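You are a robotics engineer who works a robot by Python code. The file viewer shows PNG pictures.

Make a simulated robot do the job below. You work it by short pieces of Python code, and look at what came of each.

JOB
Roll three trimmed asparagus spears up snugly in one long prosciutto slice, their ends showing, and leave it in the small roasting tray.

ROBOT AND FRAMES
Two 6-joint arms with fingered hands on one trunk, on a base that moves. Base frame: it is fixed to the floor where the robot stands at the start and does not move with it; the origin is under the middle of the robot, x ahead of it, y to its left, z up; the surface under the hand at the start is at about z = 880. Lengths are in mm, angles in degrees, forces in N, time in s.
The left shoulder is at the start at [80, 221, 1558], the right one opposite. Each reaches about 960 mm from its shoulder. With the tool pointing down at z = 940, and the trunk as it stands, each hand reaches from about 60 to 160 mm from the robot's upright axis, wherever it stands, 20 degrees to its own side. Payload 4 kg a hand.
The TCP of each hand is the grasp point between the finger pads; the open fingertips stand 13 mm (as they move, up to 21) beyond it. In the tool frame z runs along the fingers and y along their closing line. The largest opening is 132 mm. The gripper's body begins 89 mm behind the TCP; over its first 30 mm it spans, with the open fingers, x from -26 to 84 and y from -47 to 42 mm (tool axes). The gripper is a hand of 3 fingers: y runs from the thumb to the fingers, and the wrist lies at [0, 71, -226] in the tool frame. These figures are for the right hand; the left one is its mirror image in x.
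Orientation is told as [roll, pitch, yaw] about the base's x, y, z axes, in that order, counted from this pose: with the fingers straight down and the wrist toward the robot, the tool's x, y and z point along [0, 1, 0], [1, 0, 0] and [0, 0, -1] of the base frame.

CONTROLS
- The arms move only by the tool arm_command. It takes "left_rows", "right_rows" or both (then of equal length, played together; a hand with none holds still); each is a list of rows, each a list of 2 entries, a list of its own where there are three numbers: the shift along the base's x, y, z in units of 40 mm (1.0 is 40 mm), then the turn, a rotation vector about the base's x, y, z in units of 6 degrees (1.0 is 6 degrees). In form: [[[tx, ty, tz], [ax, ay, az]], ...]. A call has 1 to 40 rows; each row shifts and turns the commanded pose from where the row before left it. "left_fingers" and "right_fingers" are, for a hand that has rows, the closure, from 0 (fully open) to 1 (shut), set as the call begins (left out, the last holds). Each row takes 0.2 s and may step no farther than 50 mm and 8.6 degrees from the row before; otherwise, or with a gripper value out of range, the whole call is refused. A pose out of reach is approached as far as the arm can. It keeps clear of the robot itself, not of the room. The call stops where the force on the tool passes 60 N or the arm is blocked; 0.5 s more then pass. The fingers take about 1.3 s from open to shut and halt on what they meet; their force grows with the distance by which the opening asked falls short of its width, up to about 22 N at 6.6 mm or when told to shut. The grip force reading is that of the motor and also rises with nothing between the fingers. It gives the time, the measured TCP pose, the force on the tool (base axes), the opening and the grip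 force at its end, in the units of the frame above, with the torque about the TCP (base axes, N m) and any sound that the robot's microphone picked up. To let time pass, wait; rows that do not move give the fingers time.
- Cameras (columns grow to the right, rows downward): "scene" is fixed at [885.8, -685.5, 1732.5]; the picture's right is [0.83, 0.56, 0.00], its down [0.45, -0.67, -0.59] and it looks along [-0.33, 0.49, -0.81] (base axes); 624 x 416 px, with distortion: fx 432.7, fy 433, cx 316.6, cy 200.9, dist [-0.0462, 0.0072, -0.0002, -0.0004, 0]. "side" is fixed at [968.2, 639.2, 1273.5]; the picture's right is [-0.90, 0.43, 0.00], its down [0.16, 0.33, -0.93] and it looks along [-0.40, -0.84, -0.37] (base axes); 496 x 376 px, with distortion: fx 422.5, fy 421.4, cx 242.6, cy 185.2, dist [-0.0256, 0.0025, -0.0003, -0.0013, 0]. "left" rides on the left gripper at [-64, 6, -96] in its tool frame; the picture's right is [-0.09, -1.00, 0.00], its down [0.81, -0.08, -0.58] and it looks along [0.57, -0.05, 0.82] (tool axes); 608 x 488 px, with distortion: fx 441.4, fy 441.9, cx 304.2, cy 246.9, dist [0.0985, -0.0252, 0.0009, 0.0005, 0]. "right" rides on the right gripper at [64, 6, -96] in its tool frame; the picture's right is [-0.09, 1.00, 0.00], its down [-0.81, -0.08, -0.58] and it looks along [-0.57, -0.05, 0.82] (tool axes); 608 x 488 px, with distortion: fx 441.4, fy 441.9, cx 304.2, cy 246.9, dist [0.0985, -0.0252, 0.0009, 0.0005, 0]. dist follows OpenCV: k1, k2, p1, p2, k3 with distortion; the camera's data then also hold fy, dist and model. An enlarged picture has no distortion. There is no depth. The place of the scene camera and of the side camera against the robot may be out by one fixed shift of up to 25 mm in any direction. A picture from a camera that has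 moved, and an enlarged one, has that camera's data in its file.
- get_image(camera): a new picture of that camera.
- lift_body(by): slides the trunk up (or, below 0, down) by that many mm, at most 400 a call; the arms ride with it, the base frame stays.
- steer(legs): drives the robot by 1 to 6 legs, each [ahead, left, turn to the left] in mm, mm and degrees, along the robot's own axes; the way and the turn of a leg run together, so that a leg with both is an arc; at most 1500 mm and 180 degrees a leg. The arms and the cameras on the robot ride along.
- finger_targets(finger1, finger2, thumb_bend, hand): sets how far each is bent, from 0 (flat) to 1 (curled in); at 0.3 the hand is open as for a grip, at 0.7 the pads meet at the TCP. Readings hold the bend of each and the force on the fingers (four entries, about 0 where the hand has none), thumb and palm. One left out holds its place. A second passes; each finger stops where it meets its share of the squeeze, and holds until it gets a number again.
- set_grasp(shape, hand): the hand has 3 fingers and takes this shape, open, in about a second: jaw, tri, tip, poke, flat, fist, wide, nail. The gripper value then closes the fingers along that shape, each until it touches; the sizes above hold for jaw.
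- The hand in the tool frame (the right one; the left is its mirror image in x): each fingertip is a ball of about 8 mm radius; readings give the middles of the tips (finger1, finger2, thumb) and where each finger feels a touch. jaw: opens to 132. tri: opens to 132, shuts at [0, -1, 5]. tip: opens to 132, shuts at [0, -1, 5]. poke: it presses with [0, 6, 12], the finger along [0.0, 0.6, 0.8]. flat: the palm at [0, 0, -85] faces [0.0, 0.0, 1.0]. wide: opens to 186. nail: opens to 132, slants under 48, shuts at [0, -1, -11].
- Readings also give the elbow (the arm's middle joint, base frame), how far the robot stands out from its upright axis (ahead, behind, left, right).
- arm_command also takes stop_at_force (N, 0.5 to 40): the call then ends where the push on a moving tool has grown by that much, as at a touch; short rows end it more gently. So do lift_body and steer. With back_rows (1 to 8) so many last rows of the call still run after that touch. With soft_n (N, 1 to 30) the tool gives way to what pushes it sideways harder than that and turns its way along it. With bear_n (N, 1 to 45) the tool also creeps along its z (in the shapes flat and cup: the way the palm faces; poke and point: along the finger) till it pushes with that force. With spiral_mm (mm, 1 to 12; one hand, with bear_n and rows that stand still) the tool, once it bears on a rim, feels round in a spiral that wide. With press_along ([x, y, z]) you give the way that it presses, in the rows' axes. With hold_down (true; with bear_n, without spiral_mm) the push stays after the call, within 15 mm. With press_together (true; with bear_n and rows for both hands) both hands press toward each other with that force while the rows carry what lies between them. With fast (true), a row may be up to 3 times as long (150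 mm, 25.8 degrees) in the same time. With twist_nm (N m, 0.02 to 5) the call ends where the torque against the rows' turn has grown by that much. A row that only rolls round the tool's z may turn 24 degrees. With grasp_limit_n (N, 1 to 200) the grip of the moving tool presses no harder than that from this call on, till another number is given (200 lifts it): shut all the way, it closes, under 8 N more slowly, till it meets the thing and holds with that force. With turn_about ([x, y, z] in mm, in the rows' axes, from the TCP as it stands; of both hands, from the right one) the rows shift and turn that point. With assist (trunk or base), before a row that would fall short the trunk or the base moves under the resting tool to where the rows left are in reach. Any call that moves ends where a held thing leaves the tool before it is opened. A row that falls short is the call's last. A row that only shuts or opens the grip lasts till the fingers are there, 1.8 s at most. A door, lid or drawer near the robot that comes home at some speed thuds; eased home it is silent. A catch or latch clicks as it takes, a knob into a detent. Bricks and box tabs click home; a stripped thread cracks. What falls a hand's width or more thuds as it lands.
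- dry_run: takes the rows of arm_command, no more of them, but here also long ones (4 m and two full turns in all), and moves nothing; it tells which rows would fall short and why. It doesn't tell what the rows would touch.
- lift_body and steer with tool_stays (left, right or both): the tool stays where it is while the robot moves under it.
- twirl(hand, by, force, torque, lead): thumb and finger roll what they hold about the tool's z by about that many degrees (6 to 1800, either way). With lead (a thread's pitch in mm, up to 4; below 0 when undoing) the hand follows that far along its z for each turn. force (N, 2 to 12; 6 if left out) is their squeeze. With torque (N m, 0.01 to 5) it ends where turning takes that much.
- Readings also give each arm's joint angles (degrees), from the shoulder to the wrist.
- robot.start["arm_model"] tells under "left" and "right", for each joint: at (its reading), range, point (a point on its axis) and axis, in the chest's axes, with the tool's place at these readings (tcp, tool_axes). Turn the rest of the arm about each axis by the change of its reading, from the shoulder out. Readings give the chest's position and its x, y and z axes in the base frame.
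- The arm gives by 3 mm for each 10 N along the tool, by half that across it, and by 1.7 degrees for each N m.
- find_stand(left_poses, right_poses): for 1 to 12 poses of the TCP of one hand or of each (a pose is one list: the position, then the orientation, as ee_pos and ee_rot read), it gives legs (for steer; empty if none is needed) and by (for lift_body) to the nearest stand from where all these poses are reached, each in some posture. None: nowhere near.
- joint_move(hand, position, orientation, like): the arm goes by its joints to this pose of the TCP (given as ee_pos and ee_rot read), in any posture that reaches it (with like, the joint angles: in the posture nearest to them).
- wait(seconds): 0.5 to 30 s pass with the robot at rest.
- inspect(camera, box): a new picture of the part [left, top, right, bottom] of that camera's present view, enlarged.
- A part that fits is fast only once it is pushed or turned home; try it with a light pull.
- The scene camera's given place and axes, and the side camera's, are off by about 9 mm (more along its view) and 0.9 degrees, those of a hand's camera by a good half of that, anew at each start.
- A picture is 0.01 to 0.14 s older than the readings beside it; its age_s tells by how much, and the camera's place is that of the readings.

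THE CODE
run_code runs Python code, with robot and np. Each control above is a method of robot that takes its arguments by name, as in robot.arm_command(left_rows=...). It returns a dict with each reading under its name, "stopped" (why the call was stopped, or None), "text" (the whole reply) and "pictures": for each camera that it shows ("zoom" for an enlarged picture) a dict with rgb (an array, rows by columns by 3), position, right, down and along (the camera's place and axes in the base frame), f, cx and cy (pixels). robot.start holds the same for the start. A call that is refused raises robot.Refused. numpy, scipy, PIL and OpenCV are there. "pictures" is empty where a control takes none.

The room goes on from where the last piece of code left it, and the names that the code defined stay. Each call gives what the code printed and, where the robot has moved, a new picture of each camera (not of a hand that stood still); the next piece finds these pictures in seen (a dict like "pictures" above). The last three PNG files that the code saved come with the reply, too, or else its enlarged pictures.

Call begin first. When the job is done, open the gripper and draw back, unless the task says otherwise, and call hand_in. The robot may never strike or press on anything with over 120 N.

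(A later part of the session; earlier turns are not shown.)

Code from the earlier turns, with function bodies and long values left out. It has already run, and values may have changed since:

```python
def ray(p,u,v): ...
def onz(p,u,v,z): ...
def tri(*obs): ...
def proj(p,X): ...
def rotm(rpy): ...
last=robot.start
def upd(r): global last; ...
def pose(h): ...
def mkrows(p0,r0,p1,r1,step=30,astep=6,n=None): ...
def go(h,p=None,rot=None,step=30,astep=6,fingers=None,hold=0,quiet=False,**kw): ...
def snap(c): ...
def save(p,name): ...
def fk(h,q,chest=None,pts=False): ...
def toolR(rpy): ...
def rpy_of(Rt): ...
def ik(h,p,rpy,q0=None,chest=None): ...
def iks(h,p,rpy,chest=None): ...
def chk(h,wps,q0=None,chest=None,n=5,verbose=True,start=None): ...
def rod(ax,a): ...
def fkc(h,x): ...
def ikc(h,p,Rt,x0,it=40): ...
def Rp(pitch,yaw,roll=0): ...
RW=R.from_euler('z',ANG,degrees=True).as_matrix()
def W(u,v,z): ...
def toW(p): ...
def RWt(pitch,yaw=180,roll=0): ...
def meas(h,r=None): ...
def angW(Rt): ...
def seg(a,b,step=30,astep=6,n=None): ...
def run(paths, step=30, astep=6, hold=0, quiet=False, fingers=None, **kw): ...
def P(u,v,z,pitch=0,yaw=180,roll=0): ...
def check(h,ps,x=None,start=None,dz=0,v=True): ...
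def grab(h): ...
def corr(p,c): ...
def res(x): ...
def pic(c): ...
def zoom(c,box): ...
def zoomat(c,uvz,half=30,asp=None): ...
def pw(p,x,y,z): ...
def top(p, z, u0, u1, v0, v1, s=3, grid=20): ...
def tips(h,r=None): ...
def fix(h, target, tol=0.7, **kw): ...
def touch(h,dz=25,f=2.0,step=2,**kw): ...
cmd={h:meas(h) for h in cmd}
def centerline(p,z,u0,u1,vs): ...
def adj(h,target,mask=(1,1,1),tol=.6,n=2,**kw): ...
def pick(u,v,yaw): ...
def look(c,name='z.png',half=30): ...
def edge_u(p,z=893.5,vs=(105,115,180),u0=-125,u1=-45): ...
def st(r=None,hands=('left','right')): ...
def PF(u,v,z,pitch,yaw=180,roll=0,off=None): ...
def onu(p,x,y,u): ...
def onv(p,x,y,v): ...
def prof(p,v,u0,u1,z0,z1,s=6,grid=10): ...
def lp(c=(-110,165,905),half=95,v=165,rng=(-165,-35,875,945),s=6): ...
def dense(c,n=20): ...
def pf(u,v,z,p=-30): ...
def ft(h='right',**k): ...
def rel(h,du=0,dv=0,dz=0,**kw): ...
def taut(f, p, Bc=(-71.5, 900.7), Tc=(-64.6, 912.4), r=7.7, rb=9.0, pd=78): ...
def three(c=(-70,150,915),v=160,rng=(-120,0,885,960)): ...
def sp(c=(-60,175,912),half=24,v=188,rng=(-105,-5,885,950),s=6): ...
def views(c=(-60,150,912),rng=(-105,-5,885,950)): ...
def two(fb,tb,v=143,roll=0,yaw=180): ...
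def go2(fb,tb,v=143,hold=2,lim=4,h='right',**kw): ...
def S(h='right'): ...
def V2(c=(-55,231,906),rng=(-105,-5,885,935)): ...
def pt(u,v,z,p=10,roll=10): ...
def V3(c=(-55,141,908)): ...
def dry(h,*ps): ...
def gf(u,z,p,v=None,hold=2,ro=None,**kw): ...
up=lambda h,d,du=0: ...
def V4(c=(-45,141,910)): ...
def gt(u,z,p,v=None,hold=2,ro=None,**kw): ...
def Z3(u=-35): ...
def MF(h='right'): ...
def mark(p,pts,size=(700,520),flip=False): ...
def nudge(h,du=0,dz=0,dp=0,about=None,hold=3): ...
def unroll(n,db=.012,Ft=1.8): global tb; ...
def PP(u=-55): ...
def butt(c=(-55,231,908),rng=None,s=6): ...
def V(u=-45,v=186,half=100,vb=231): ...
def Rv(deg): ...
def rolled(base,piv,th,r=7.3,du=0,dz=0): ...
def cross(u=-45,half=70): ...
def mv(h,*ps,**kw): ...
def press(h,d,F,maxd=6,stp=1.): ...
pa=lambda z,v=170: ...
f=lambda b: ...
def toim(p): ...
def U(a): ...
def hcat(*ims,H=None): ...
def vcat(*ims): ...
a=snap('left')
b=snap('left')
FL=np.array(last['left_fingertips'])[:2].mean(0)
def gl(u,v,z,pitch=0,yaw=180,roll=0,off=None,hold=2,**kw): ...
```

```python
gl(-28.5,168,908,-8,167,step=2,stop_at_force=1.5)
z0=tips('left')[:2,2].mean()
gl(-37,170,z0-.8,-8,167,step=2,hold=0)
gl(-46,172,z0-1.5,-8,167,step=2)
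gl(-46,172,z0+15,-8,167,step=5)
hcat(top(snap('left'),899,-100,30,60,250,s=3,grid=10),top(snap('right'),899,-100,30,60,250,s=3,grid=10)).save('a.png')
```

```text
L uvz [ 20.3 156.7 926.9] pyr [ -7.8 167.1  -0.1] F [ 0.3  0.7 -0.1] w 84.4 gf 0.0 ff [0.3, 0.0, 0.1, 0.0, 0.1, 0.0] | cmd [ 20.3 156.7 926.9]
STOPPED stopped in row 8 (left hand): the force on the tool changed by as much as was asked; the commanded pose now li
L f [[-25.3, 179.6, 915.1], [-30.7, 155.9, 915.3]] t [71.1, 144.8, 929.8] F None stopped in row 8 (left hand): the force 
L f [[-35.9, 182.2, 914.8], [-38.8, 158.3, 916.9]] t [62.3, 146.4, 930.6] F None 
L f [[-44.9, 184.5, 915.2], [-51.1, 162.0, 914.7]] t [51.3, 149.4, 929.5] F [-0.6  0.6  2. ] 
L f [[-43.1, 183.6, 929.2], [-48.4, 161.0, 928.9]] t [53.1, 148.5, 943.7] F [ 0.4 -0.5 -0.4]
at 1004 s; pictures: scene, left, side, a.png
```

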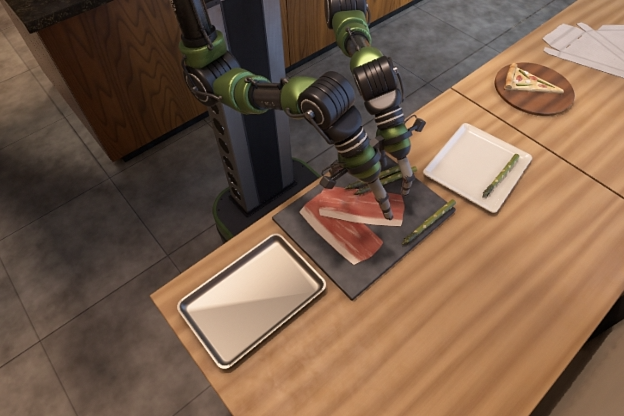

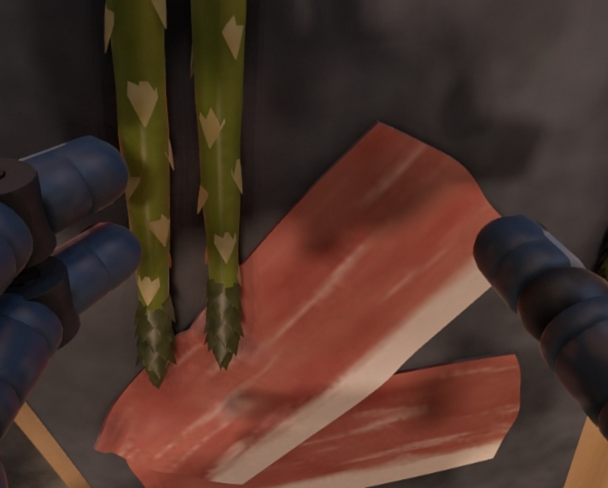

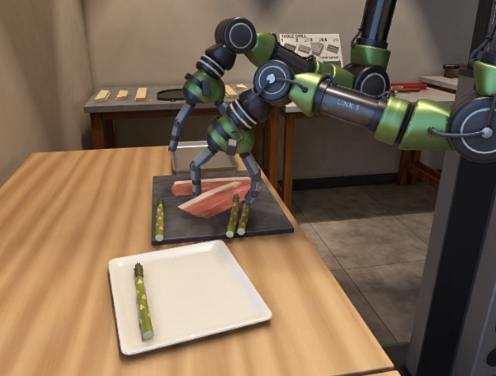

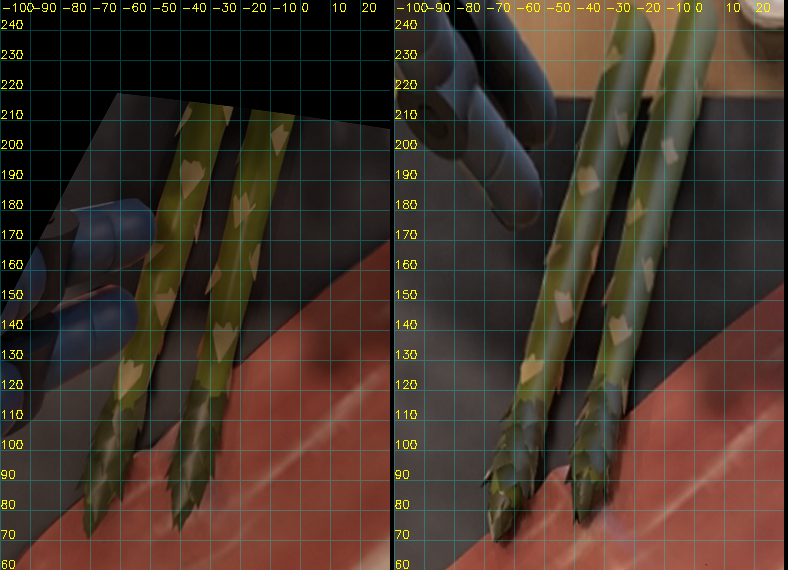

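```python
gl(-30.5,168,924,-8,165,step=8,hold=1)
gl(-30.5,168,906,-8,165,step=2,stop_at_force=1.5)
z0=tips('left')[:2,2].mean()
gl(-38,170,z0-1,-8,165,step=2,hold=0)
gl(-46,171,max(z0-4,905),-8,170,step=2,hold=0)
gl(-58,171,max(z0-5,905),-8,178,step=2)
gl(-54,171,930,-8,178,step=5)
hcat(top(snap('left'),899,-110,30,60,250,s=3,grid=10),top(snap('right'),899,-110,30,60,250,s=3,grid=10)).save('a.png')
```

```text
L f [[-27.5, 179.3, 923.2], [-33.5, 156.9, 922.9]] t [67.5, 141.0, 937.9] F None 
L uvz [ 16.8 154.9 921.1] pyr [ -8.1 165.    0. ] F [ 0.   0.6 -0.1] w 84.5 gf 0.0 ff [0.0, 0.1, 0.0, 0.1, 0.1, 0.0] | cmd [ 16.8 154.9 921.1]
STOPPED stopped in row 10 (left hand): the force on the tool changed by as much as was asked; the commanded pose now l
L f [[-27.9, 179.5, 909.5], [-33.9, 157.1, 909.2]] t [67.1, 141.2, 924.2] F None stopped in row 10 (left hand): the force
L f [[-33.0, 182.2, 908.8], [-39.0, 159.8, 908.5]] t [61.9, 143.9, 923.5] F None 
L f [[-45.3, 183.6, 906.6], [-49.2, 160.7, 906.5]] t [52.8, 154.1, 921.4] F None 
L f [[-57.0, 184.2, 904.6], [-57.9, 161.1, 904.9]] t [44.0, 168.0, 919.8] F [0.4 0.1 0. ] 
L f [[-53.7, 184.2, 930.4], [-54.7, 161.0, 930.7]] t [47.3, 167.9, 945.6] F [ 0.4  0.  -0.1]
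at 1014 s; pictures: scene, left, side, a.png
```

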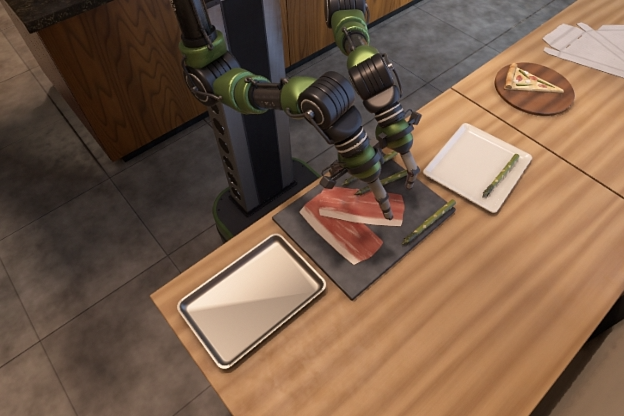

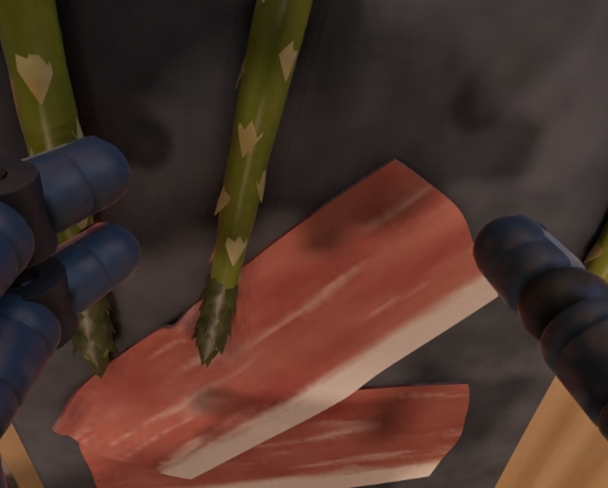

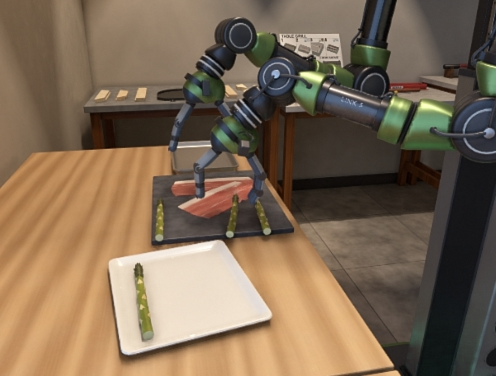

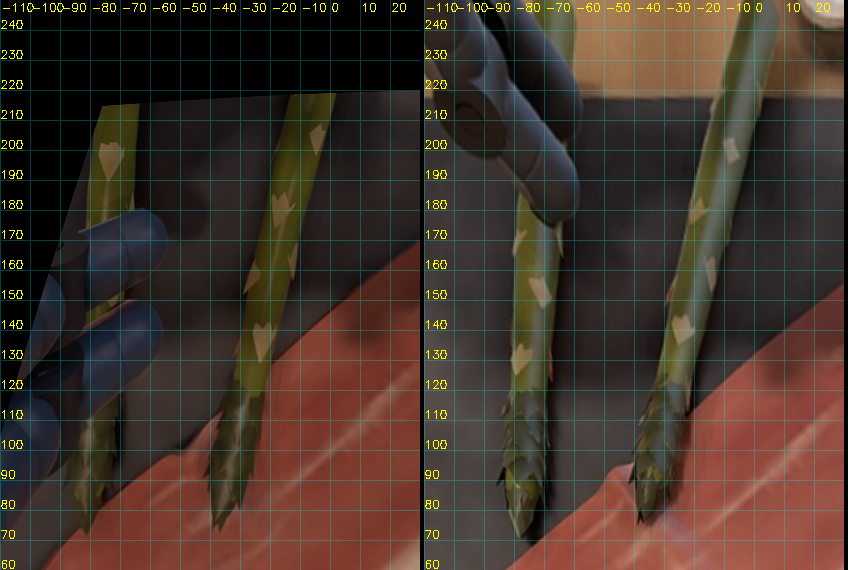

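```python
mv('left',P(20,165,960,0,190),P(50,135,950,0,216),fingers=.72,hold=2,quiet=True);S('left')
hcat(top(snap('left'),894,-10,130,60,200,s=4,grid=10),top(snap('right'),894,-10,130,60,200,s=4,grid=10)).save('a.png')
```

```text
f [ 28.9 946. ] t [ 73.8 947.8] v 152.8 F [0.6 0.9 0.6] ff [0.  0.1 0.1 0.  0.  0. ] bend [0.58, 0.59, 0.59] None
at 1016 s; pictures: scene, left, side, a.png
```

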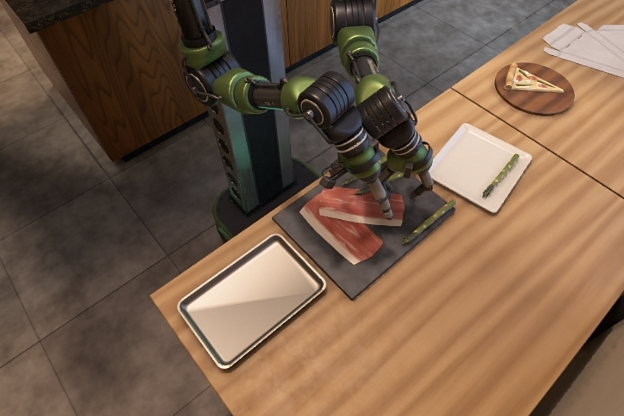

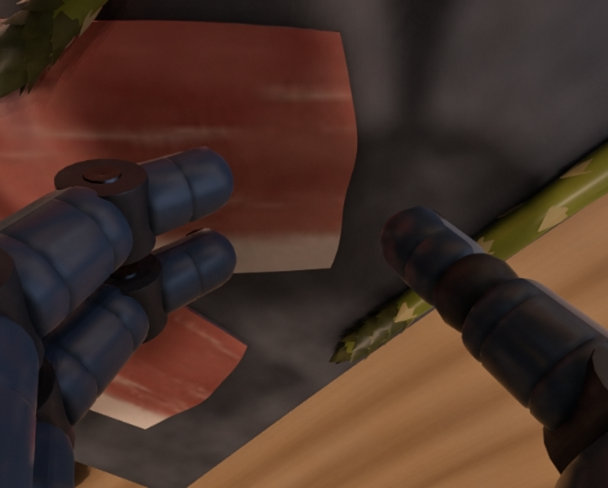

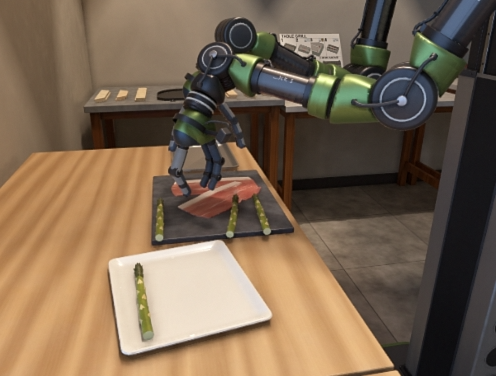

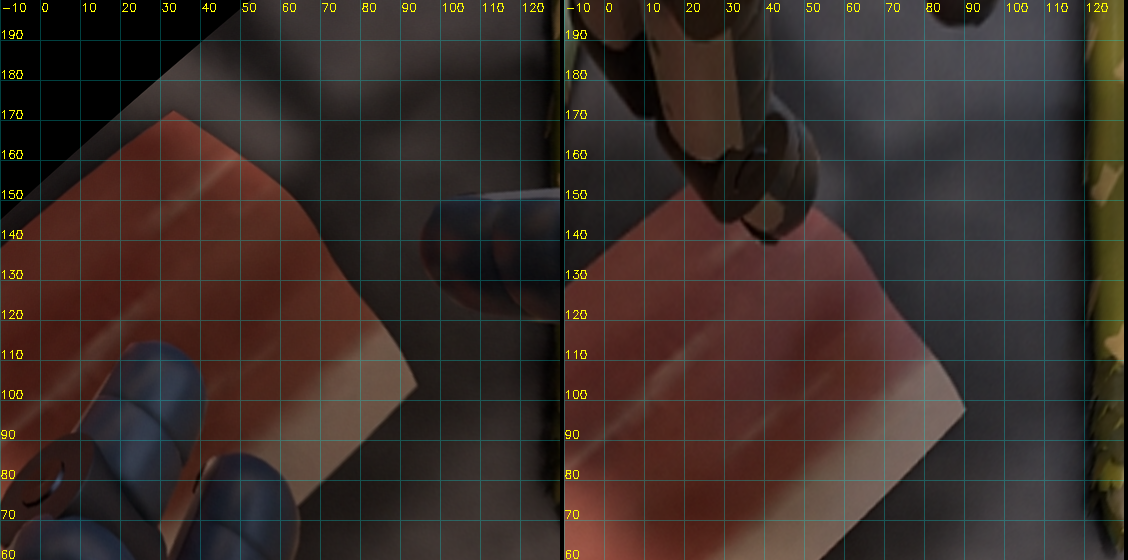

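```python
from scipy.spatial.transform import Rotation as Rot
def PT(u,v,z,yaw,pitch=0,roll=0,off=(0,0,0)):
    # pitch/roll about the yawed axes (same sense as P at yaw 180)
    R0=RWt(pitch,180,roll);Rz=Rot.from_rotvec([0,0,np.radians(yaw-180)]).as_matrix()
    Rt=Rz@R0
    return (W(u,v,z)-Rt@np.array(off,float),Rt)
mv('left',PT(53,127,920,221,3),fingers=.75,hold=2,quiet=True,grasp_limit_n=6);print(tips('left').round(1))
mv('left',PT(53,127,903,221,3),step=2,hold=2,quiet=True,stop_at_force=2);print(tips('left').round(1),MF('left'))
a=snap('left');a2=zoomat('right',(55,128,900),110)
mv('left',cmd['left'],fingers=.88,hold=6,quiet=True,bear_n=3);print(tips('left').round(1),MF('left'),last['left_finger forces'])
b=snap('left');b2=zoomat('right',(55,128,900),110)
vcat(hcat(a,a2,H=400),hcat(b,b2,H=400)).save('a.png')
```

```text
[[ 27.1 121.8 917.5]
 [ 42.4 102.2 917.2]
 [ 72.3 145.5 915. ]]
L uvz [ 55.5 126.9 907.9] pyr [   2.6 -139.1   -1.6] F [0.5 0.2 0.3] w 32.1 gf 0.0 ff [0.0, 0.0, 0.0, 0.1, 0.1, 0.0] | cmd [ 55.5 126.9 907.9]
STOPPED stopped in row 9 (left hand): the force on the tool changed by as much as was asked; the commanded pose now li
[[ 29.8 120.5 904. ]
 [ 45.1 101.  903.7]
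 [ 74.5 143.2 901.7]] None
[[ 33.4 124.9 903.5]
 [ 49.8 107.  904.2]
 [ 66.2 137.1 903. ]] [-0.6  0.2  3. ] [0.0, 0.0, 0.1, 0.0, 0.0, 0.1]
at 1022 s; pictures: scene, left, side, a.png
```

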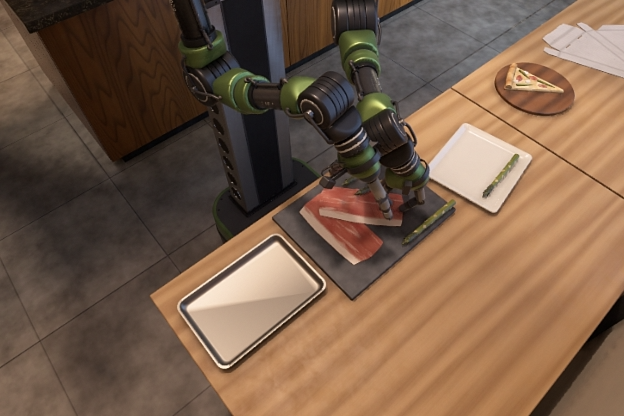

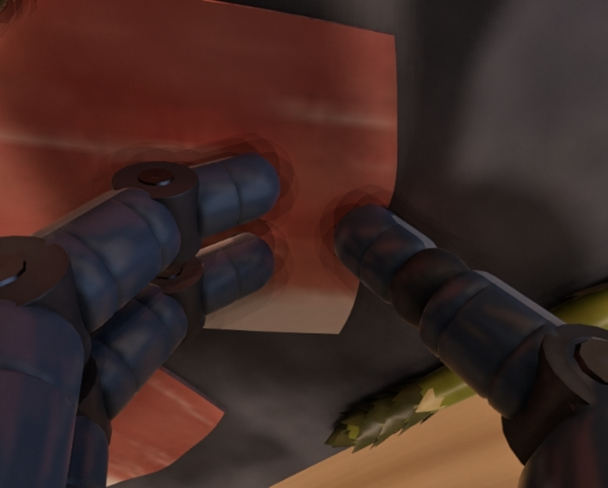

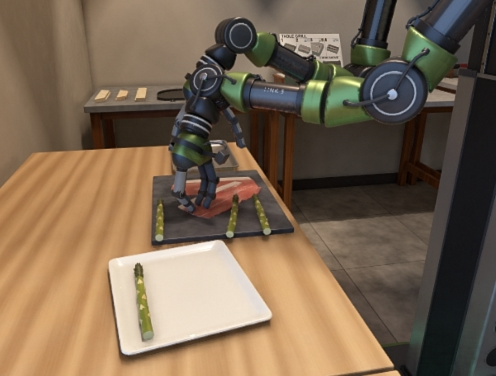

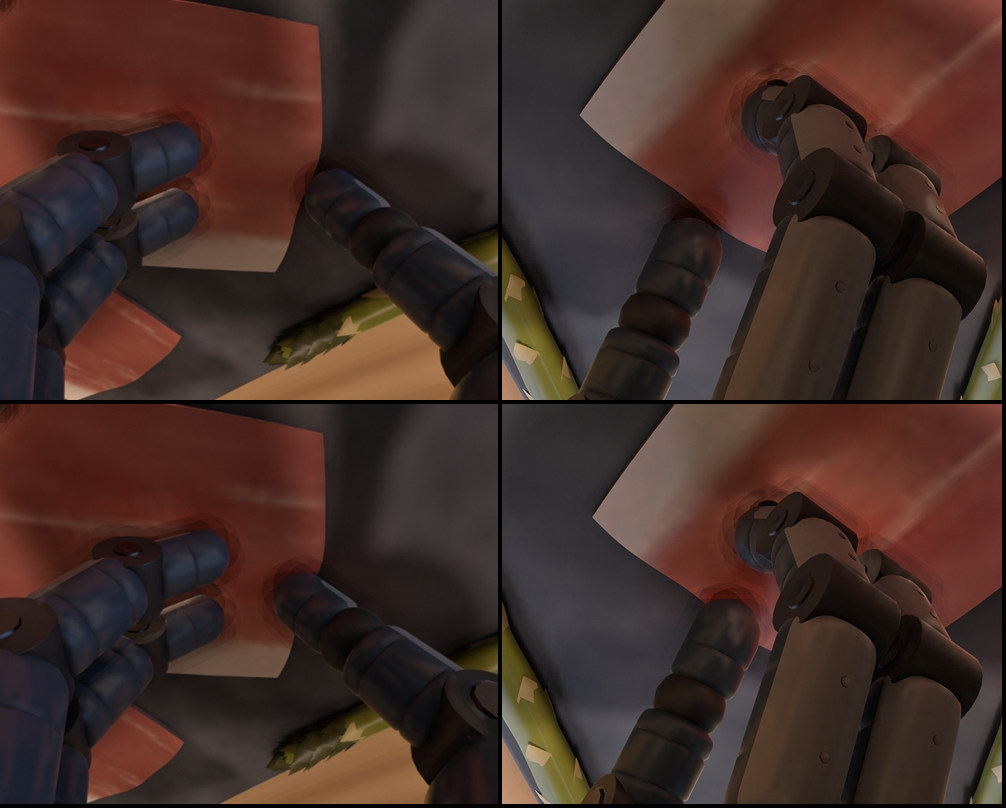

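```python
mv('left',cmd['left'],fingers=1.,hold=8,quiet=True,bear_n=3);print(tips('left').round(1),MF('left'),last['left_finger forces'],last['left_width'])
a=snap('left');a2=zoomat('right',(55,128,900),110)
rel('left',0,0,15,step=4,hold=3,quiet=True);print(tips('left').round(1),MF('left'),last['left_finger forces'],last['left_width'])
b=snap('left');b2=zoomat('right',(55,128,900),110)
vcat(hcat(a,a2,H=400),hcat(b,b2,H=400)).save('a.png')
```

```text
[[ 43.8 135.3 901.9]
 [ 60.  117.  901.1]
 [ 56.  130.1 903.1]] [0.8 0.8 2.9] [0.0, 0.0, 0.0, 0.0, 0.0, 0.0] 0.3
[[ 42.9 133.4 915.9]
 [ 59.2 114.6 915.4]
 [ 58.  130.  916.9]] [-0.2 -0.1  0. ] [0.1, 0.0, 0.0, 0.1, 0.0, 0.0] 0.3
at 1027 s; pictures: scene, left, side, a.png
```

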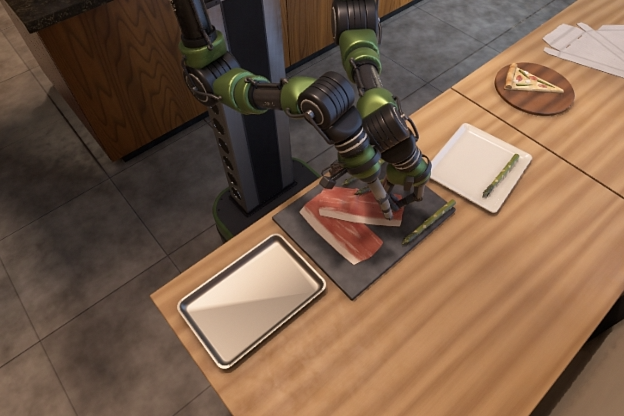

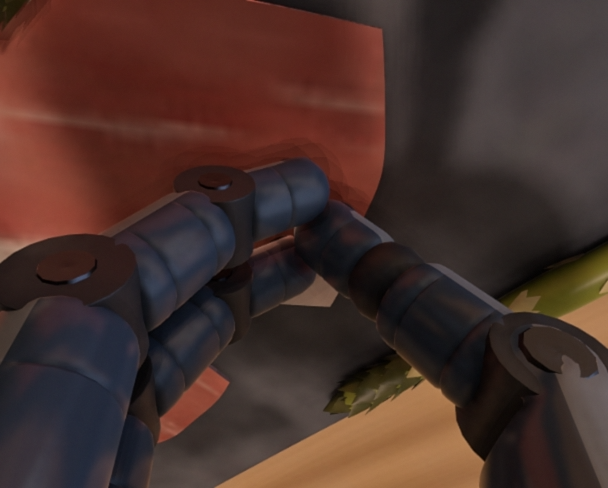

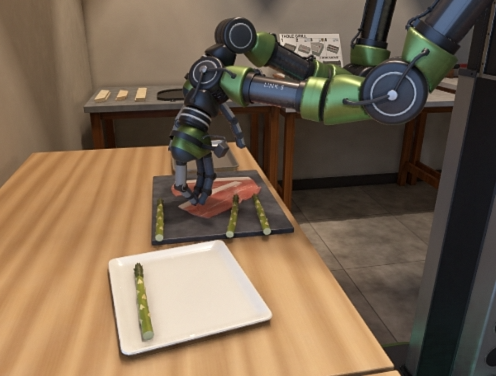

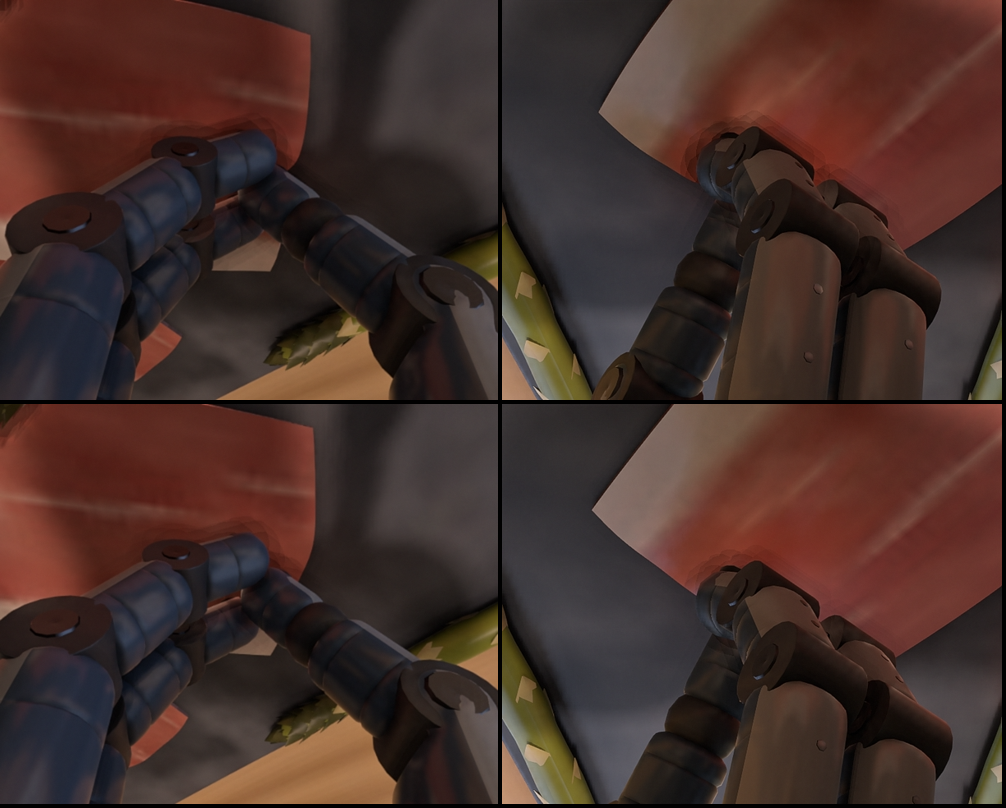

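```python
def pick(u,v,yaw=180,zs=892.3,h='left',op=.78,lim=5,lift=12):
    mv(h,PT(u,v,zs+45,yaw),fingers=op,hold=1,quiet=True,step=20)
    mv(h,PT(u,v,zs+26,yaw),hold=1,quiet=True,step=8)
    a=snap(h)
    mv(h,PT(u,v,zs+14.7,yaw),step=3,hold=2,quiet=True,stop_at_force=1.8);S(h)
    mv(h,cmd[h],fingers=1.,hold=7,quiet=True,grasp_limit_n=lim);S(h)
    b=snap(h)
    rel(h,0,0,lift,step=4,hold=3,quiet=True);S(h);print(MF(h),last[h+'_width'])
    return a,b,snap(h)
mv('left',PT(40,140,950,215),PT(-5,165,950,185),quiet=True,step=20)
ims=pick(-17,168,168)
hcat(*ims,H=330).save('a.png')
```

```text
f [-38.2 902.7] t [  6.3 904.1] v 163.6 F [ 0.1 -0.2  0.6] ff [0.  0.  0.1 0.1 0.  0. ] bend [0.61, 0.61, 0.62] None
f [-30.2 903. ] t [ -3.5 904.3] v 167.0 F [-0.1  0.4  0.1] ff [3.2 2.5 0.  0.1 5.9 0. ] bend [0.67, 0.66, 0.68] None
f [-29.1 914. ] t [ -2.3 915.3] v 166.9 F [0.3 0.6 0. ] ff [3.2 2.5 0.  0.1 6.  0. ] bend [0.67, 0.66, 0.68] None
[ 0.1 -0.4  0.1] 8.0
at 1038 s; pictures: scene, left, side, a.png
```

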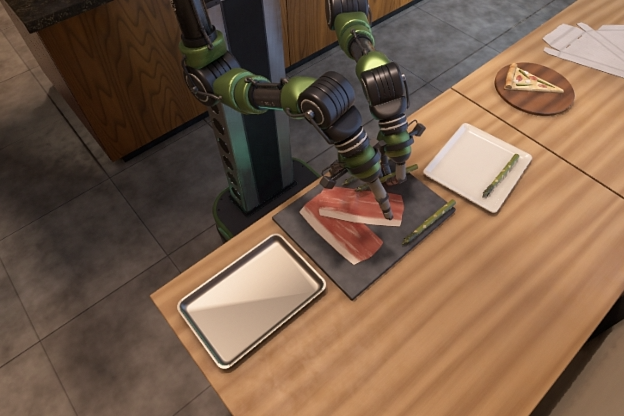

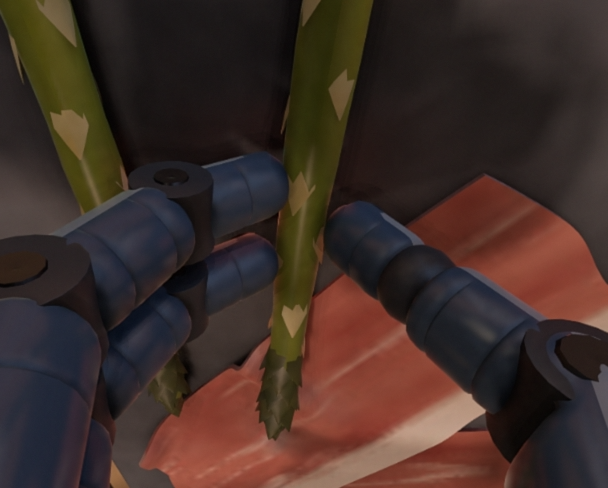

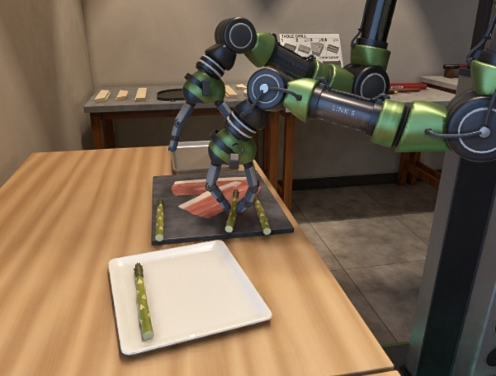

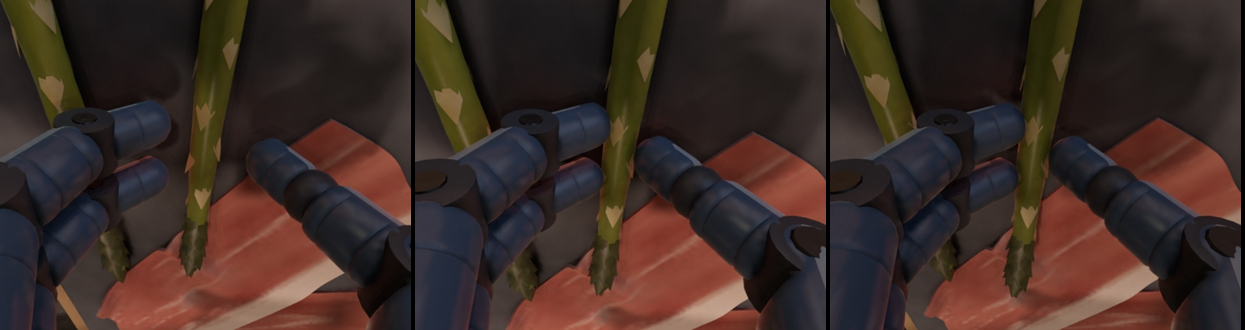

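```python
def place(u,v,yaw=180,zs=892.3,h='left',op=.85,up=35):
    mv(h,PT(u,v,zs+48,yaw),hold=0,quiet=True,step=20)
    mv(h,PT(u,v,zs+23,yaw),hold=1,quiet=True,step=8)
    mv(h,PT(u,v,zs+15,yaw),step=2,hold=2,quiet=True,stop_at_force=1.5);S(h)
    a=snap(h)
    mv(h,cmd[h],fingers=op,hold=3,quiet=True)
    rel(h,0,0,up,step=7,hold=1,quiet=True)
    return a,snap(h)
rel('left',0,0,25,step=10,quiet=True)
i1=place(98,170,182)
i2=pick(-72,164,176)
vcat(hcat(*i1,H=330),hcat(*i2,H=330)).save('a.png')
```

```text
f [ 84.7 901.7] t [112.1 902. ] v 173.1 F [ 0.4 -0.8 -0.1] ff [3.8 2.6 0.  0.  7.  0. ] bend [0.67, 0.66, 0.68] None
f [-95.8 902.1] t [-50.8 901. ] v 163.5 F [ 0.3 -0.3  0.6] ff [0.  0.  0.1 0.  0.  0. ] bend [0.62, 0.61, 0.62] None
f [-87.5 902.2] t [-60.9 903.6] v 164.0 F [-0.1  0.4 -0.2] ff [2.5 2.6 0.1 0.  5.  0.1] bend [0.66, 0.66, 0.68] None
f [-84.8 914.9] t [-58.2 916.3] v 165.4 F [-0.3 -0.6  0.3] ff [2.6 2.9 0.1 0.  5.3 0.1] bend [0.66, 0.66, 0.68] None
[-0.1 -0.1 -0.1] 9.5
at 1055 s; pictures: scene, left, side, a.png
```

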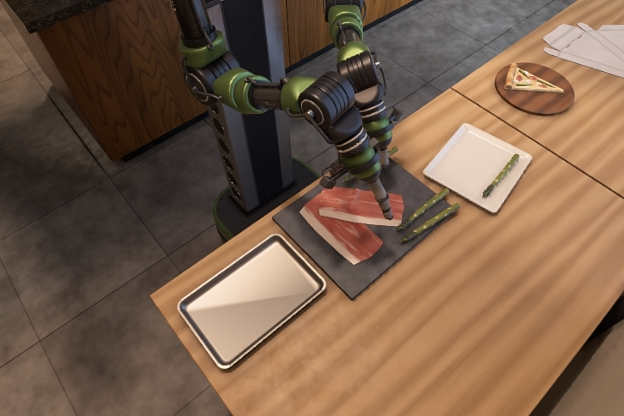

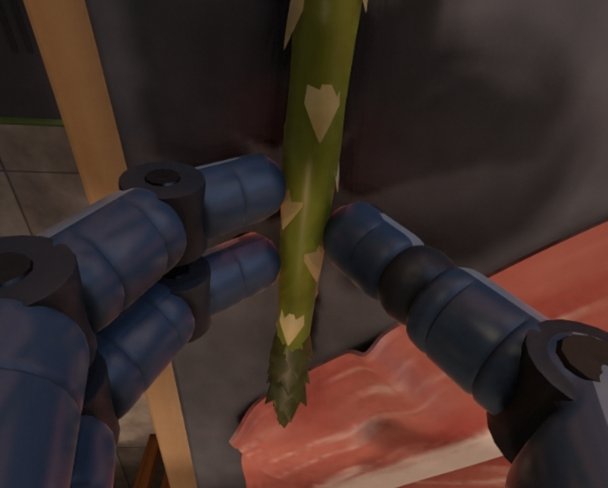

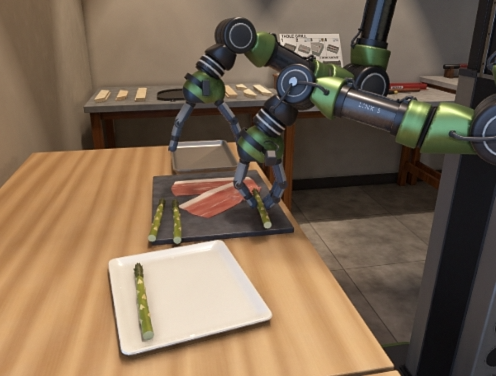

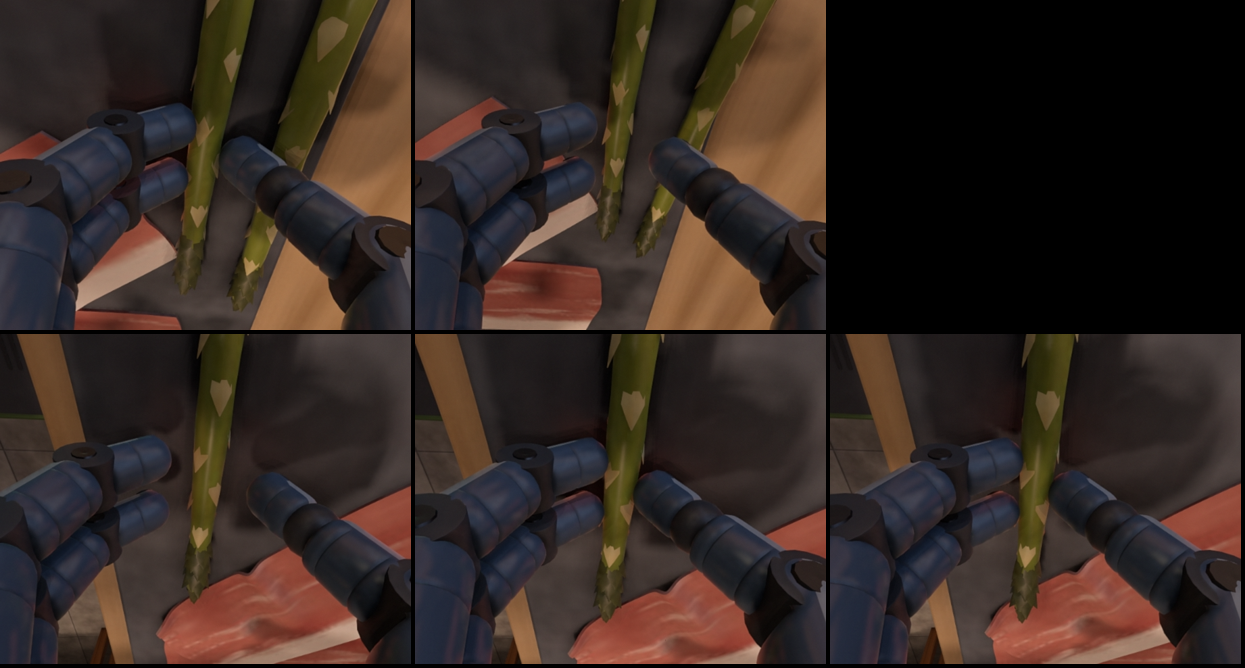

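```python
rel('left',0,0,30,step=10,hold=1,quiet=True)
a=zoomat('left',(-65,80,894),130)
b=top(zoomat('scene',(115,160,895),50),899,70,170,50,270,s=2.4,grid=10)
c=zoomat('right',(-70,60,894),150)
hcat(a,b,c,H=480).save('a.png')
```

```text
at 1057 s; pictures: scene, left, side, a.png
```

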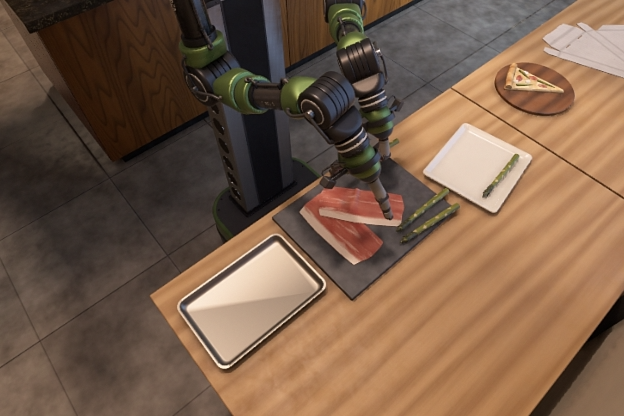

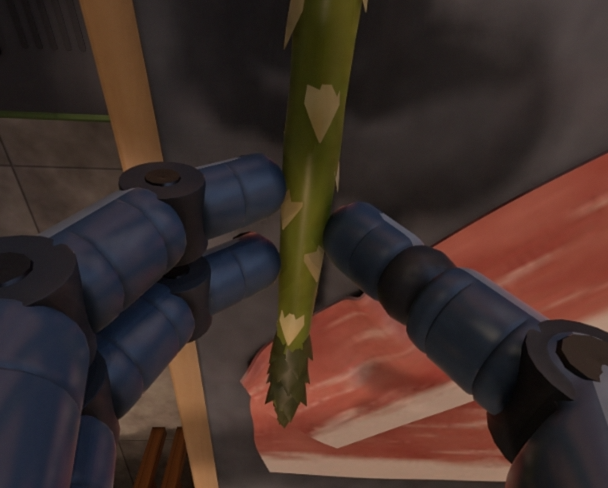

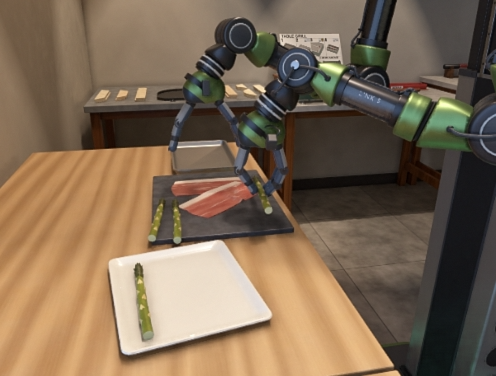

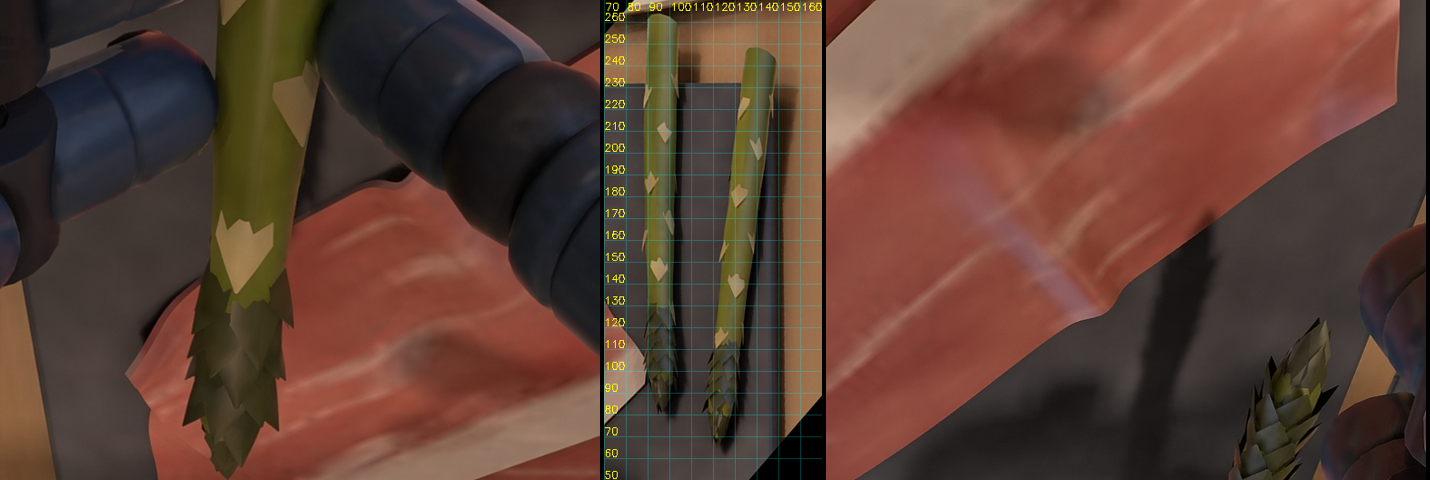

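```python
mv('left',PT(0,270,1010,180,0,-15),step=20,quiet=True)
ft(finger1=.3,finger2=.3,thumb_bend=.9)
FS=np.array(last['right_fingertips'])[:2].mean(0);print(FS,last['right_fingertips'])
def gr(u,v,z,pitch=0,yaw=180,roll=0,off=None,hold=2,**kw):
    r=mv('right',PT(u,v,z,yaw,pitch,roll,off=FS if off is None else off),hold=hold,quiet=True,**kw)
    t=tips('right');print('R f',t[:2].round(1).tolist(),'t',t[2].round(1).tolist(),'F',MF('right') if MF('right') is not None else np.round(np.array(r['right_ft_force'])@RW,1),(r['stopped'] or '')[:40]);return r
def ST(s=2.4):
    return top(zoomat('scene',(-10,90,895),75),894,-170,130,-70,250,s=s,grid=10)
gr(-57,70,930,0,189,step=20,hold=1)
gr(-57,70,910,0,189,step=6,hold=2)
gr(-57,70,898,0,189,step=1.5,stop_at_force=2)
z0=tips('right')[:2,2].mean()
gr(-57,70,z0-.7,0,189,step=1,hold=3)
a=snap('right')
gr(-66,89,z0-.7,0,183,step=4,hold=3)
hcat(a,snap('right'),H=450).save('a.png')
```

```text
[-0.1 73.6  4.7] [[12.2, 73.4, 4.6], [-12.4, 73.7, 4.7], [-0.1, -19.3, 9.2]]
R f [[-56.2, 56.2, 930.3], [-60.5, 80.4, 930.3]] t [-2.6, 77.1, 948.2] F [ 0.8  0.4 -0.7] 
R f [[-56.1, 57.2, 909.1], [-60.3, 81.5, 909.1]] t [-3.0, 78.0, 927.1] F [ 0.1 -0.1  0.2] 
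R uvz [ 13.6  81.1 906.4] pyr [   0.1 -170.7    0.1] F [0.5 0.1 1. ] w 45.8 gf 0.0 ff [0.1, 0.1, 0.1, 0.1, 0.0, 0.0] | cmd [ 13.6  81.1 906.4]
STOPPED stopped in row 7 (right hand): the force on the tool changed by as much as was asked; the commanded pose now l
R f [[-56.9, 57.2, 901.9], [-61.2, 81.4, 901.9]] t [-3.8, 78.1, 919.9] F [0.5 0.1 1. ] stopped in row 7 (right hand): the force
R f [[-55.3, 58.0, 901.7], [-58.8, 81.1, 901.9]] t [-0.5, 78.1, 920.0] F [-0.6 -0.4  1.2] 
R f [[-65.2, 76.8, 902.5], [-67.2, 100.1, 902.3]] t [-9.4, 91.3, 920.4] F [-0.2 -0.7  1.7]
at 1069 s; pictures: scene, right, left, side, a.png
```

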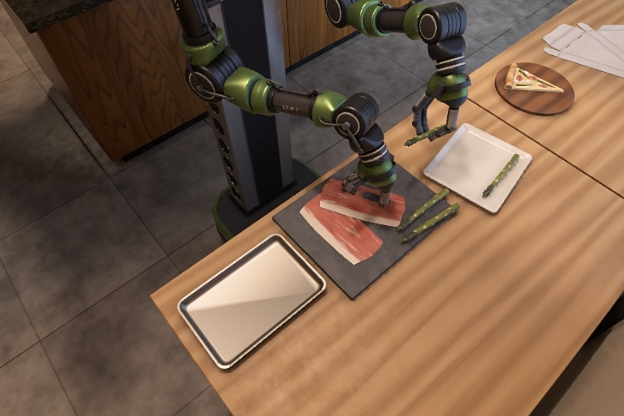

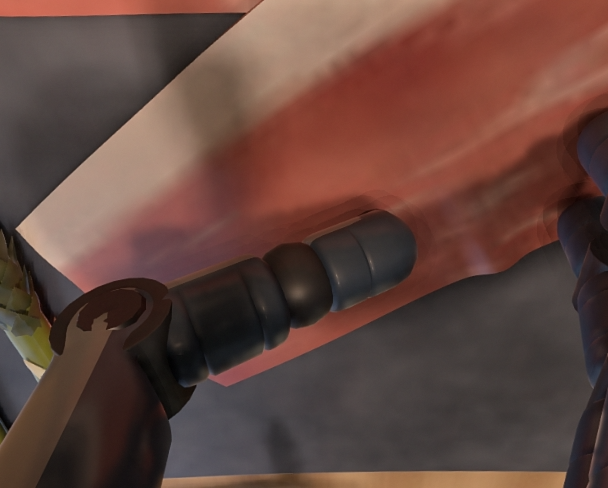

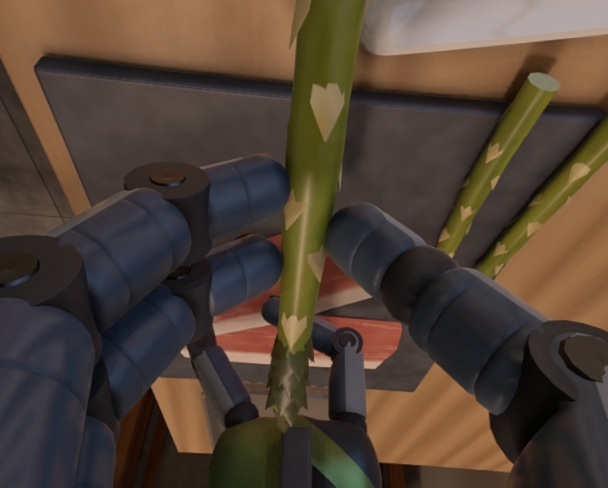

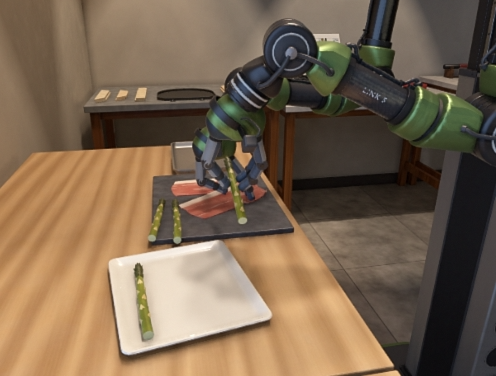

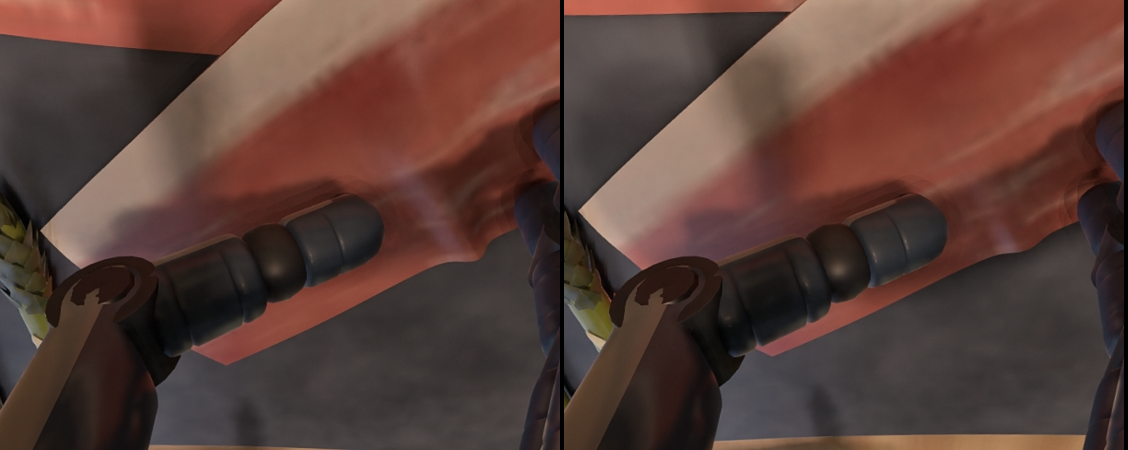

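```python
gr(-78,118,z0-.7,0,172,step=5,hold=3)
a=ST(1.8)
gr(-90,145,z0-.7,0,162,step=5,hold=3)
hcat(a,ST(1.8)).save('a.png')
```

```text
R f [[-78.0, 105.1, 901.8], [-74.7, 128.9, 901.9]] t [-20.5, 108.6, 920.1] F [-0.  -1.2  2.2] 
R f [[-92.7, 133.2, 902.1], [-85.3, 156.1, 902.2]] t [-35.4, 126.8, 920.3] F [ 0.3 -0.3  1.2]
at 1072 s; pictures: scene, right, side, a.png
```

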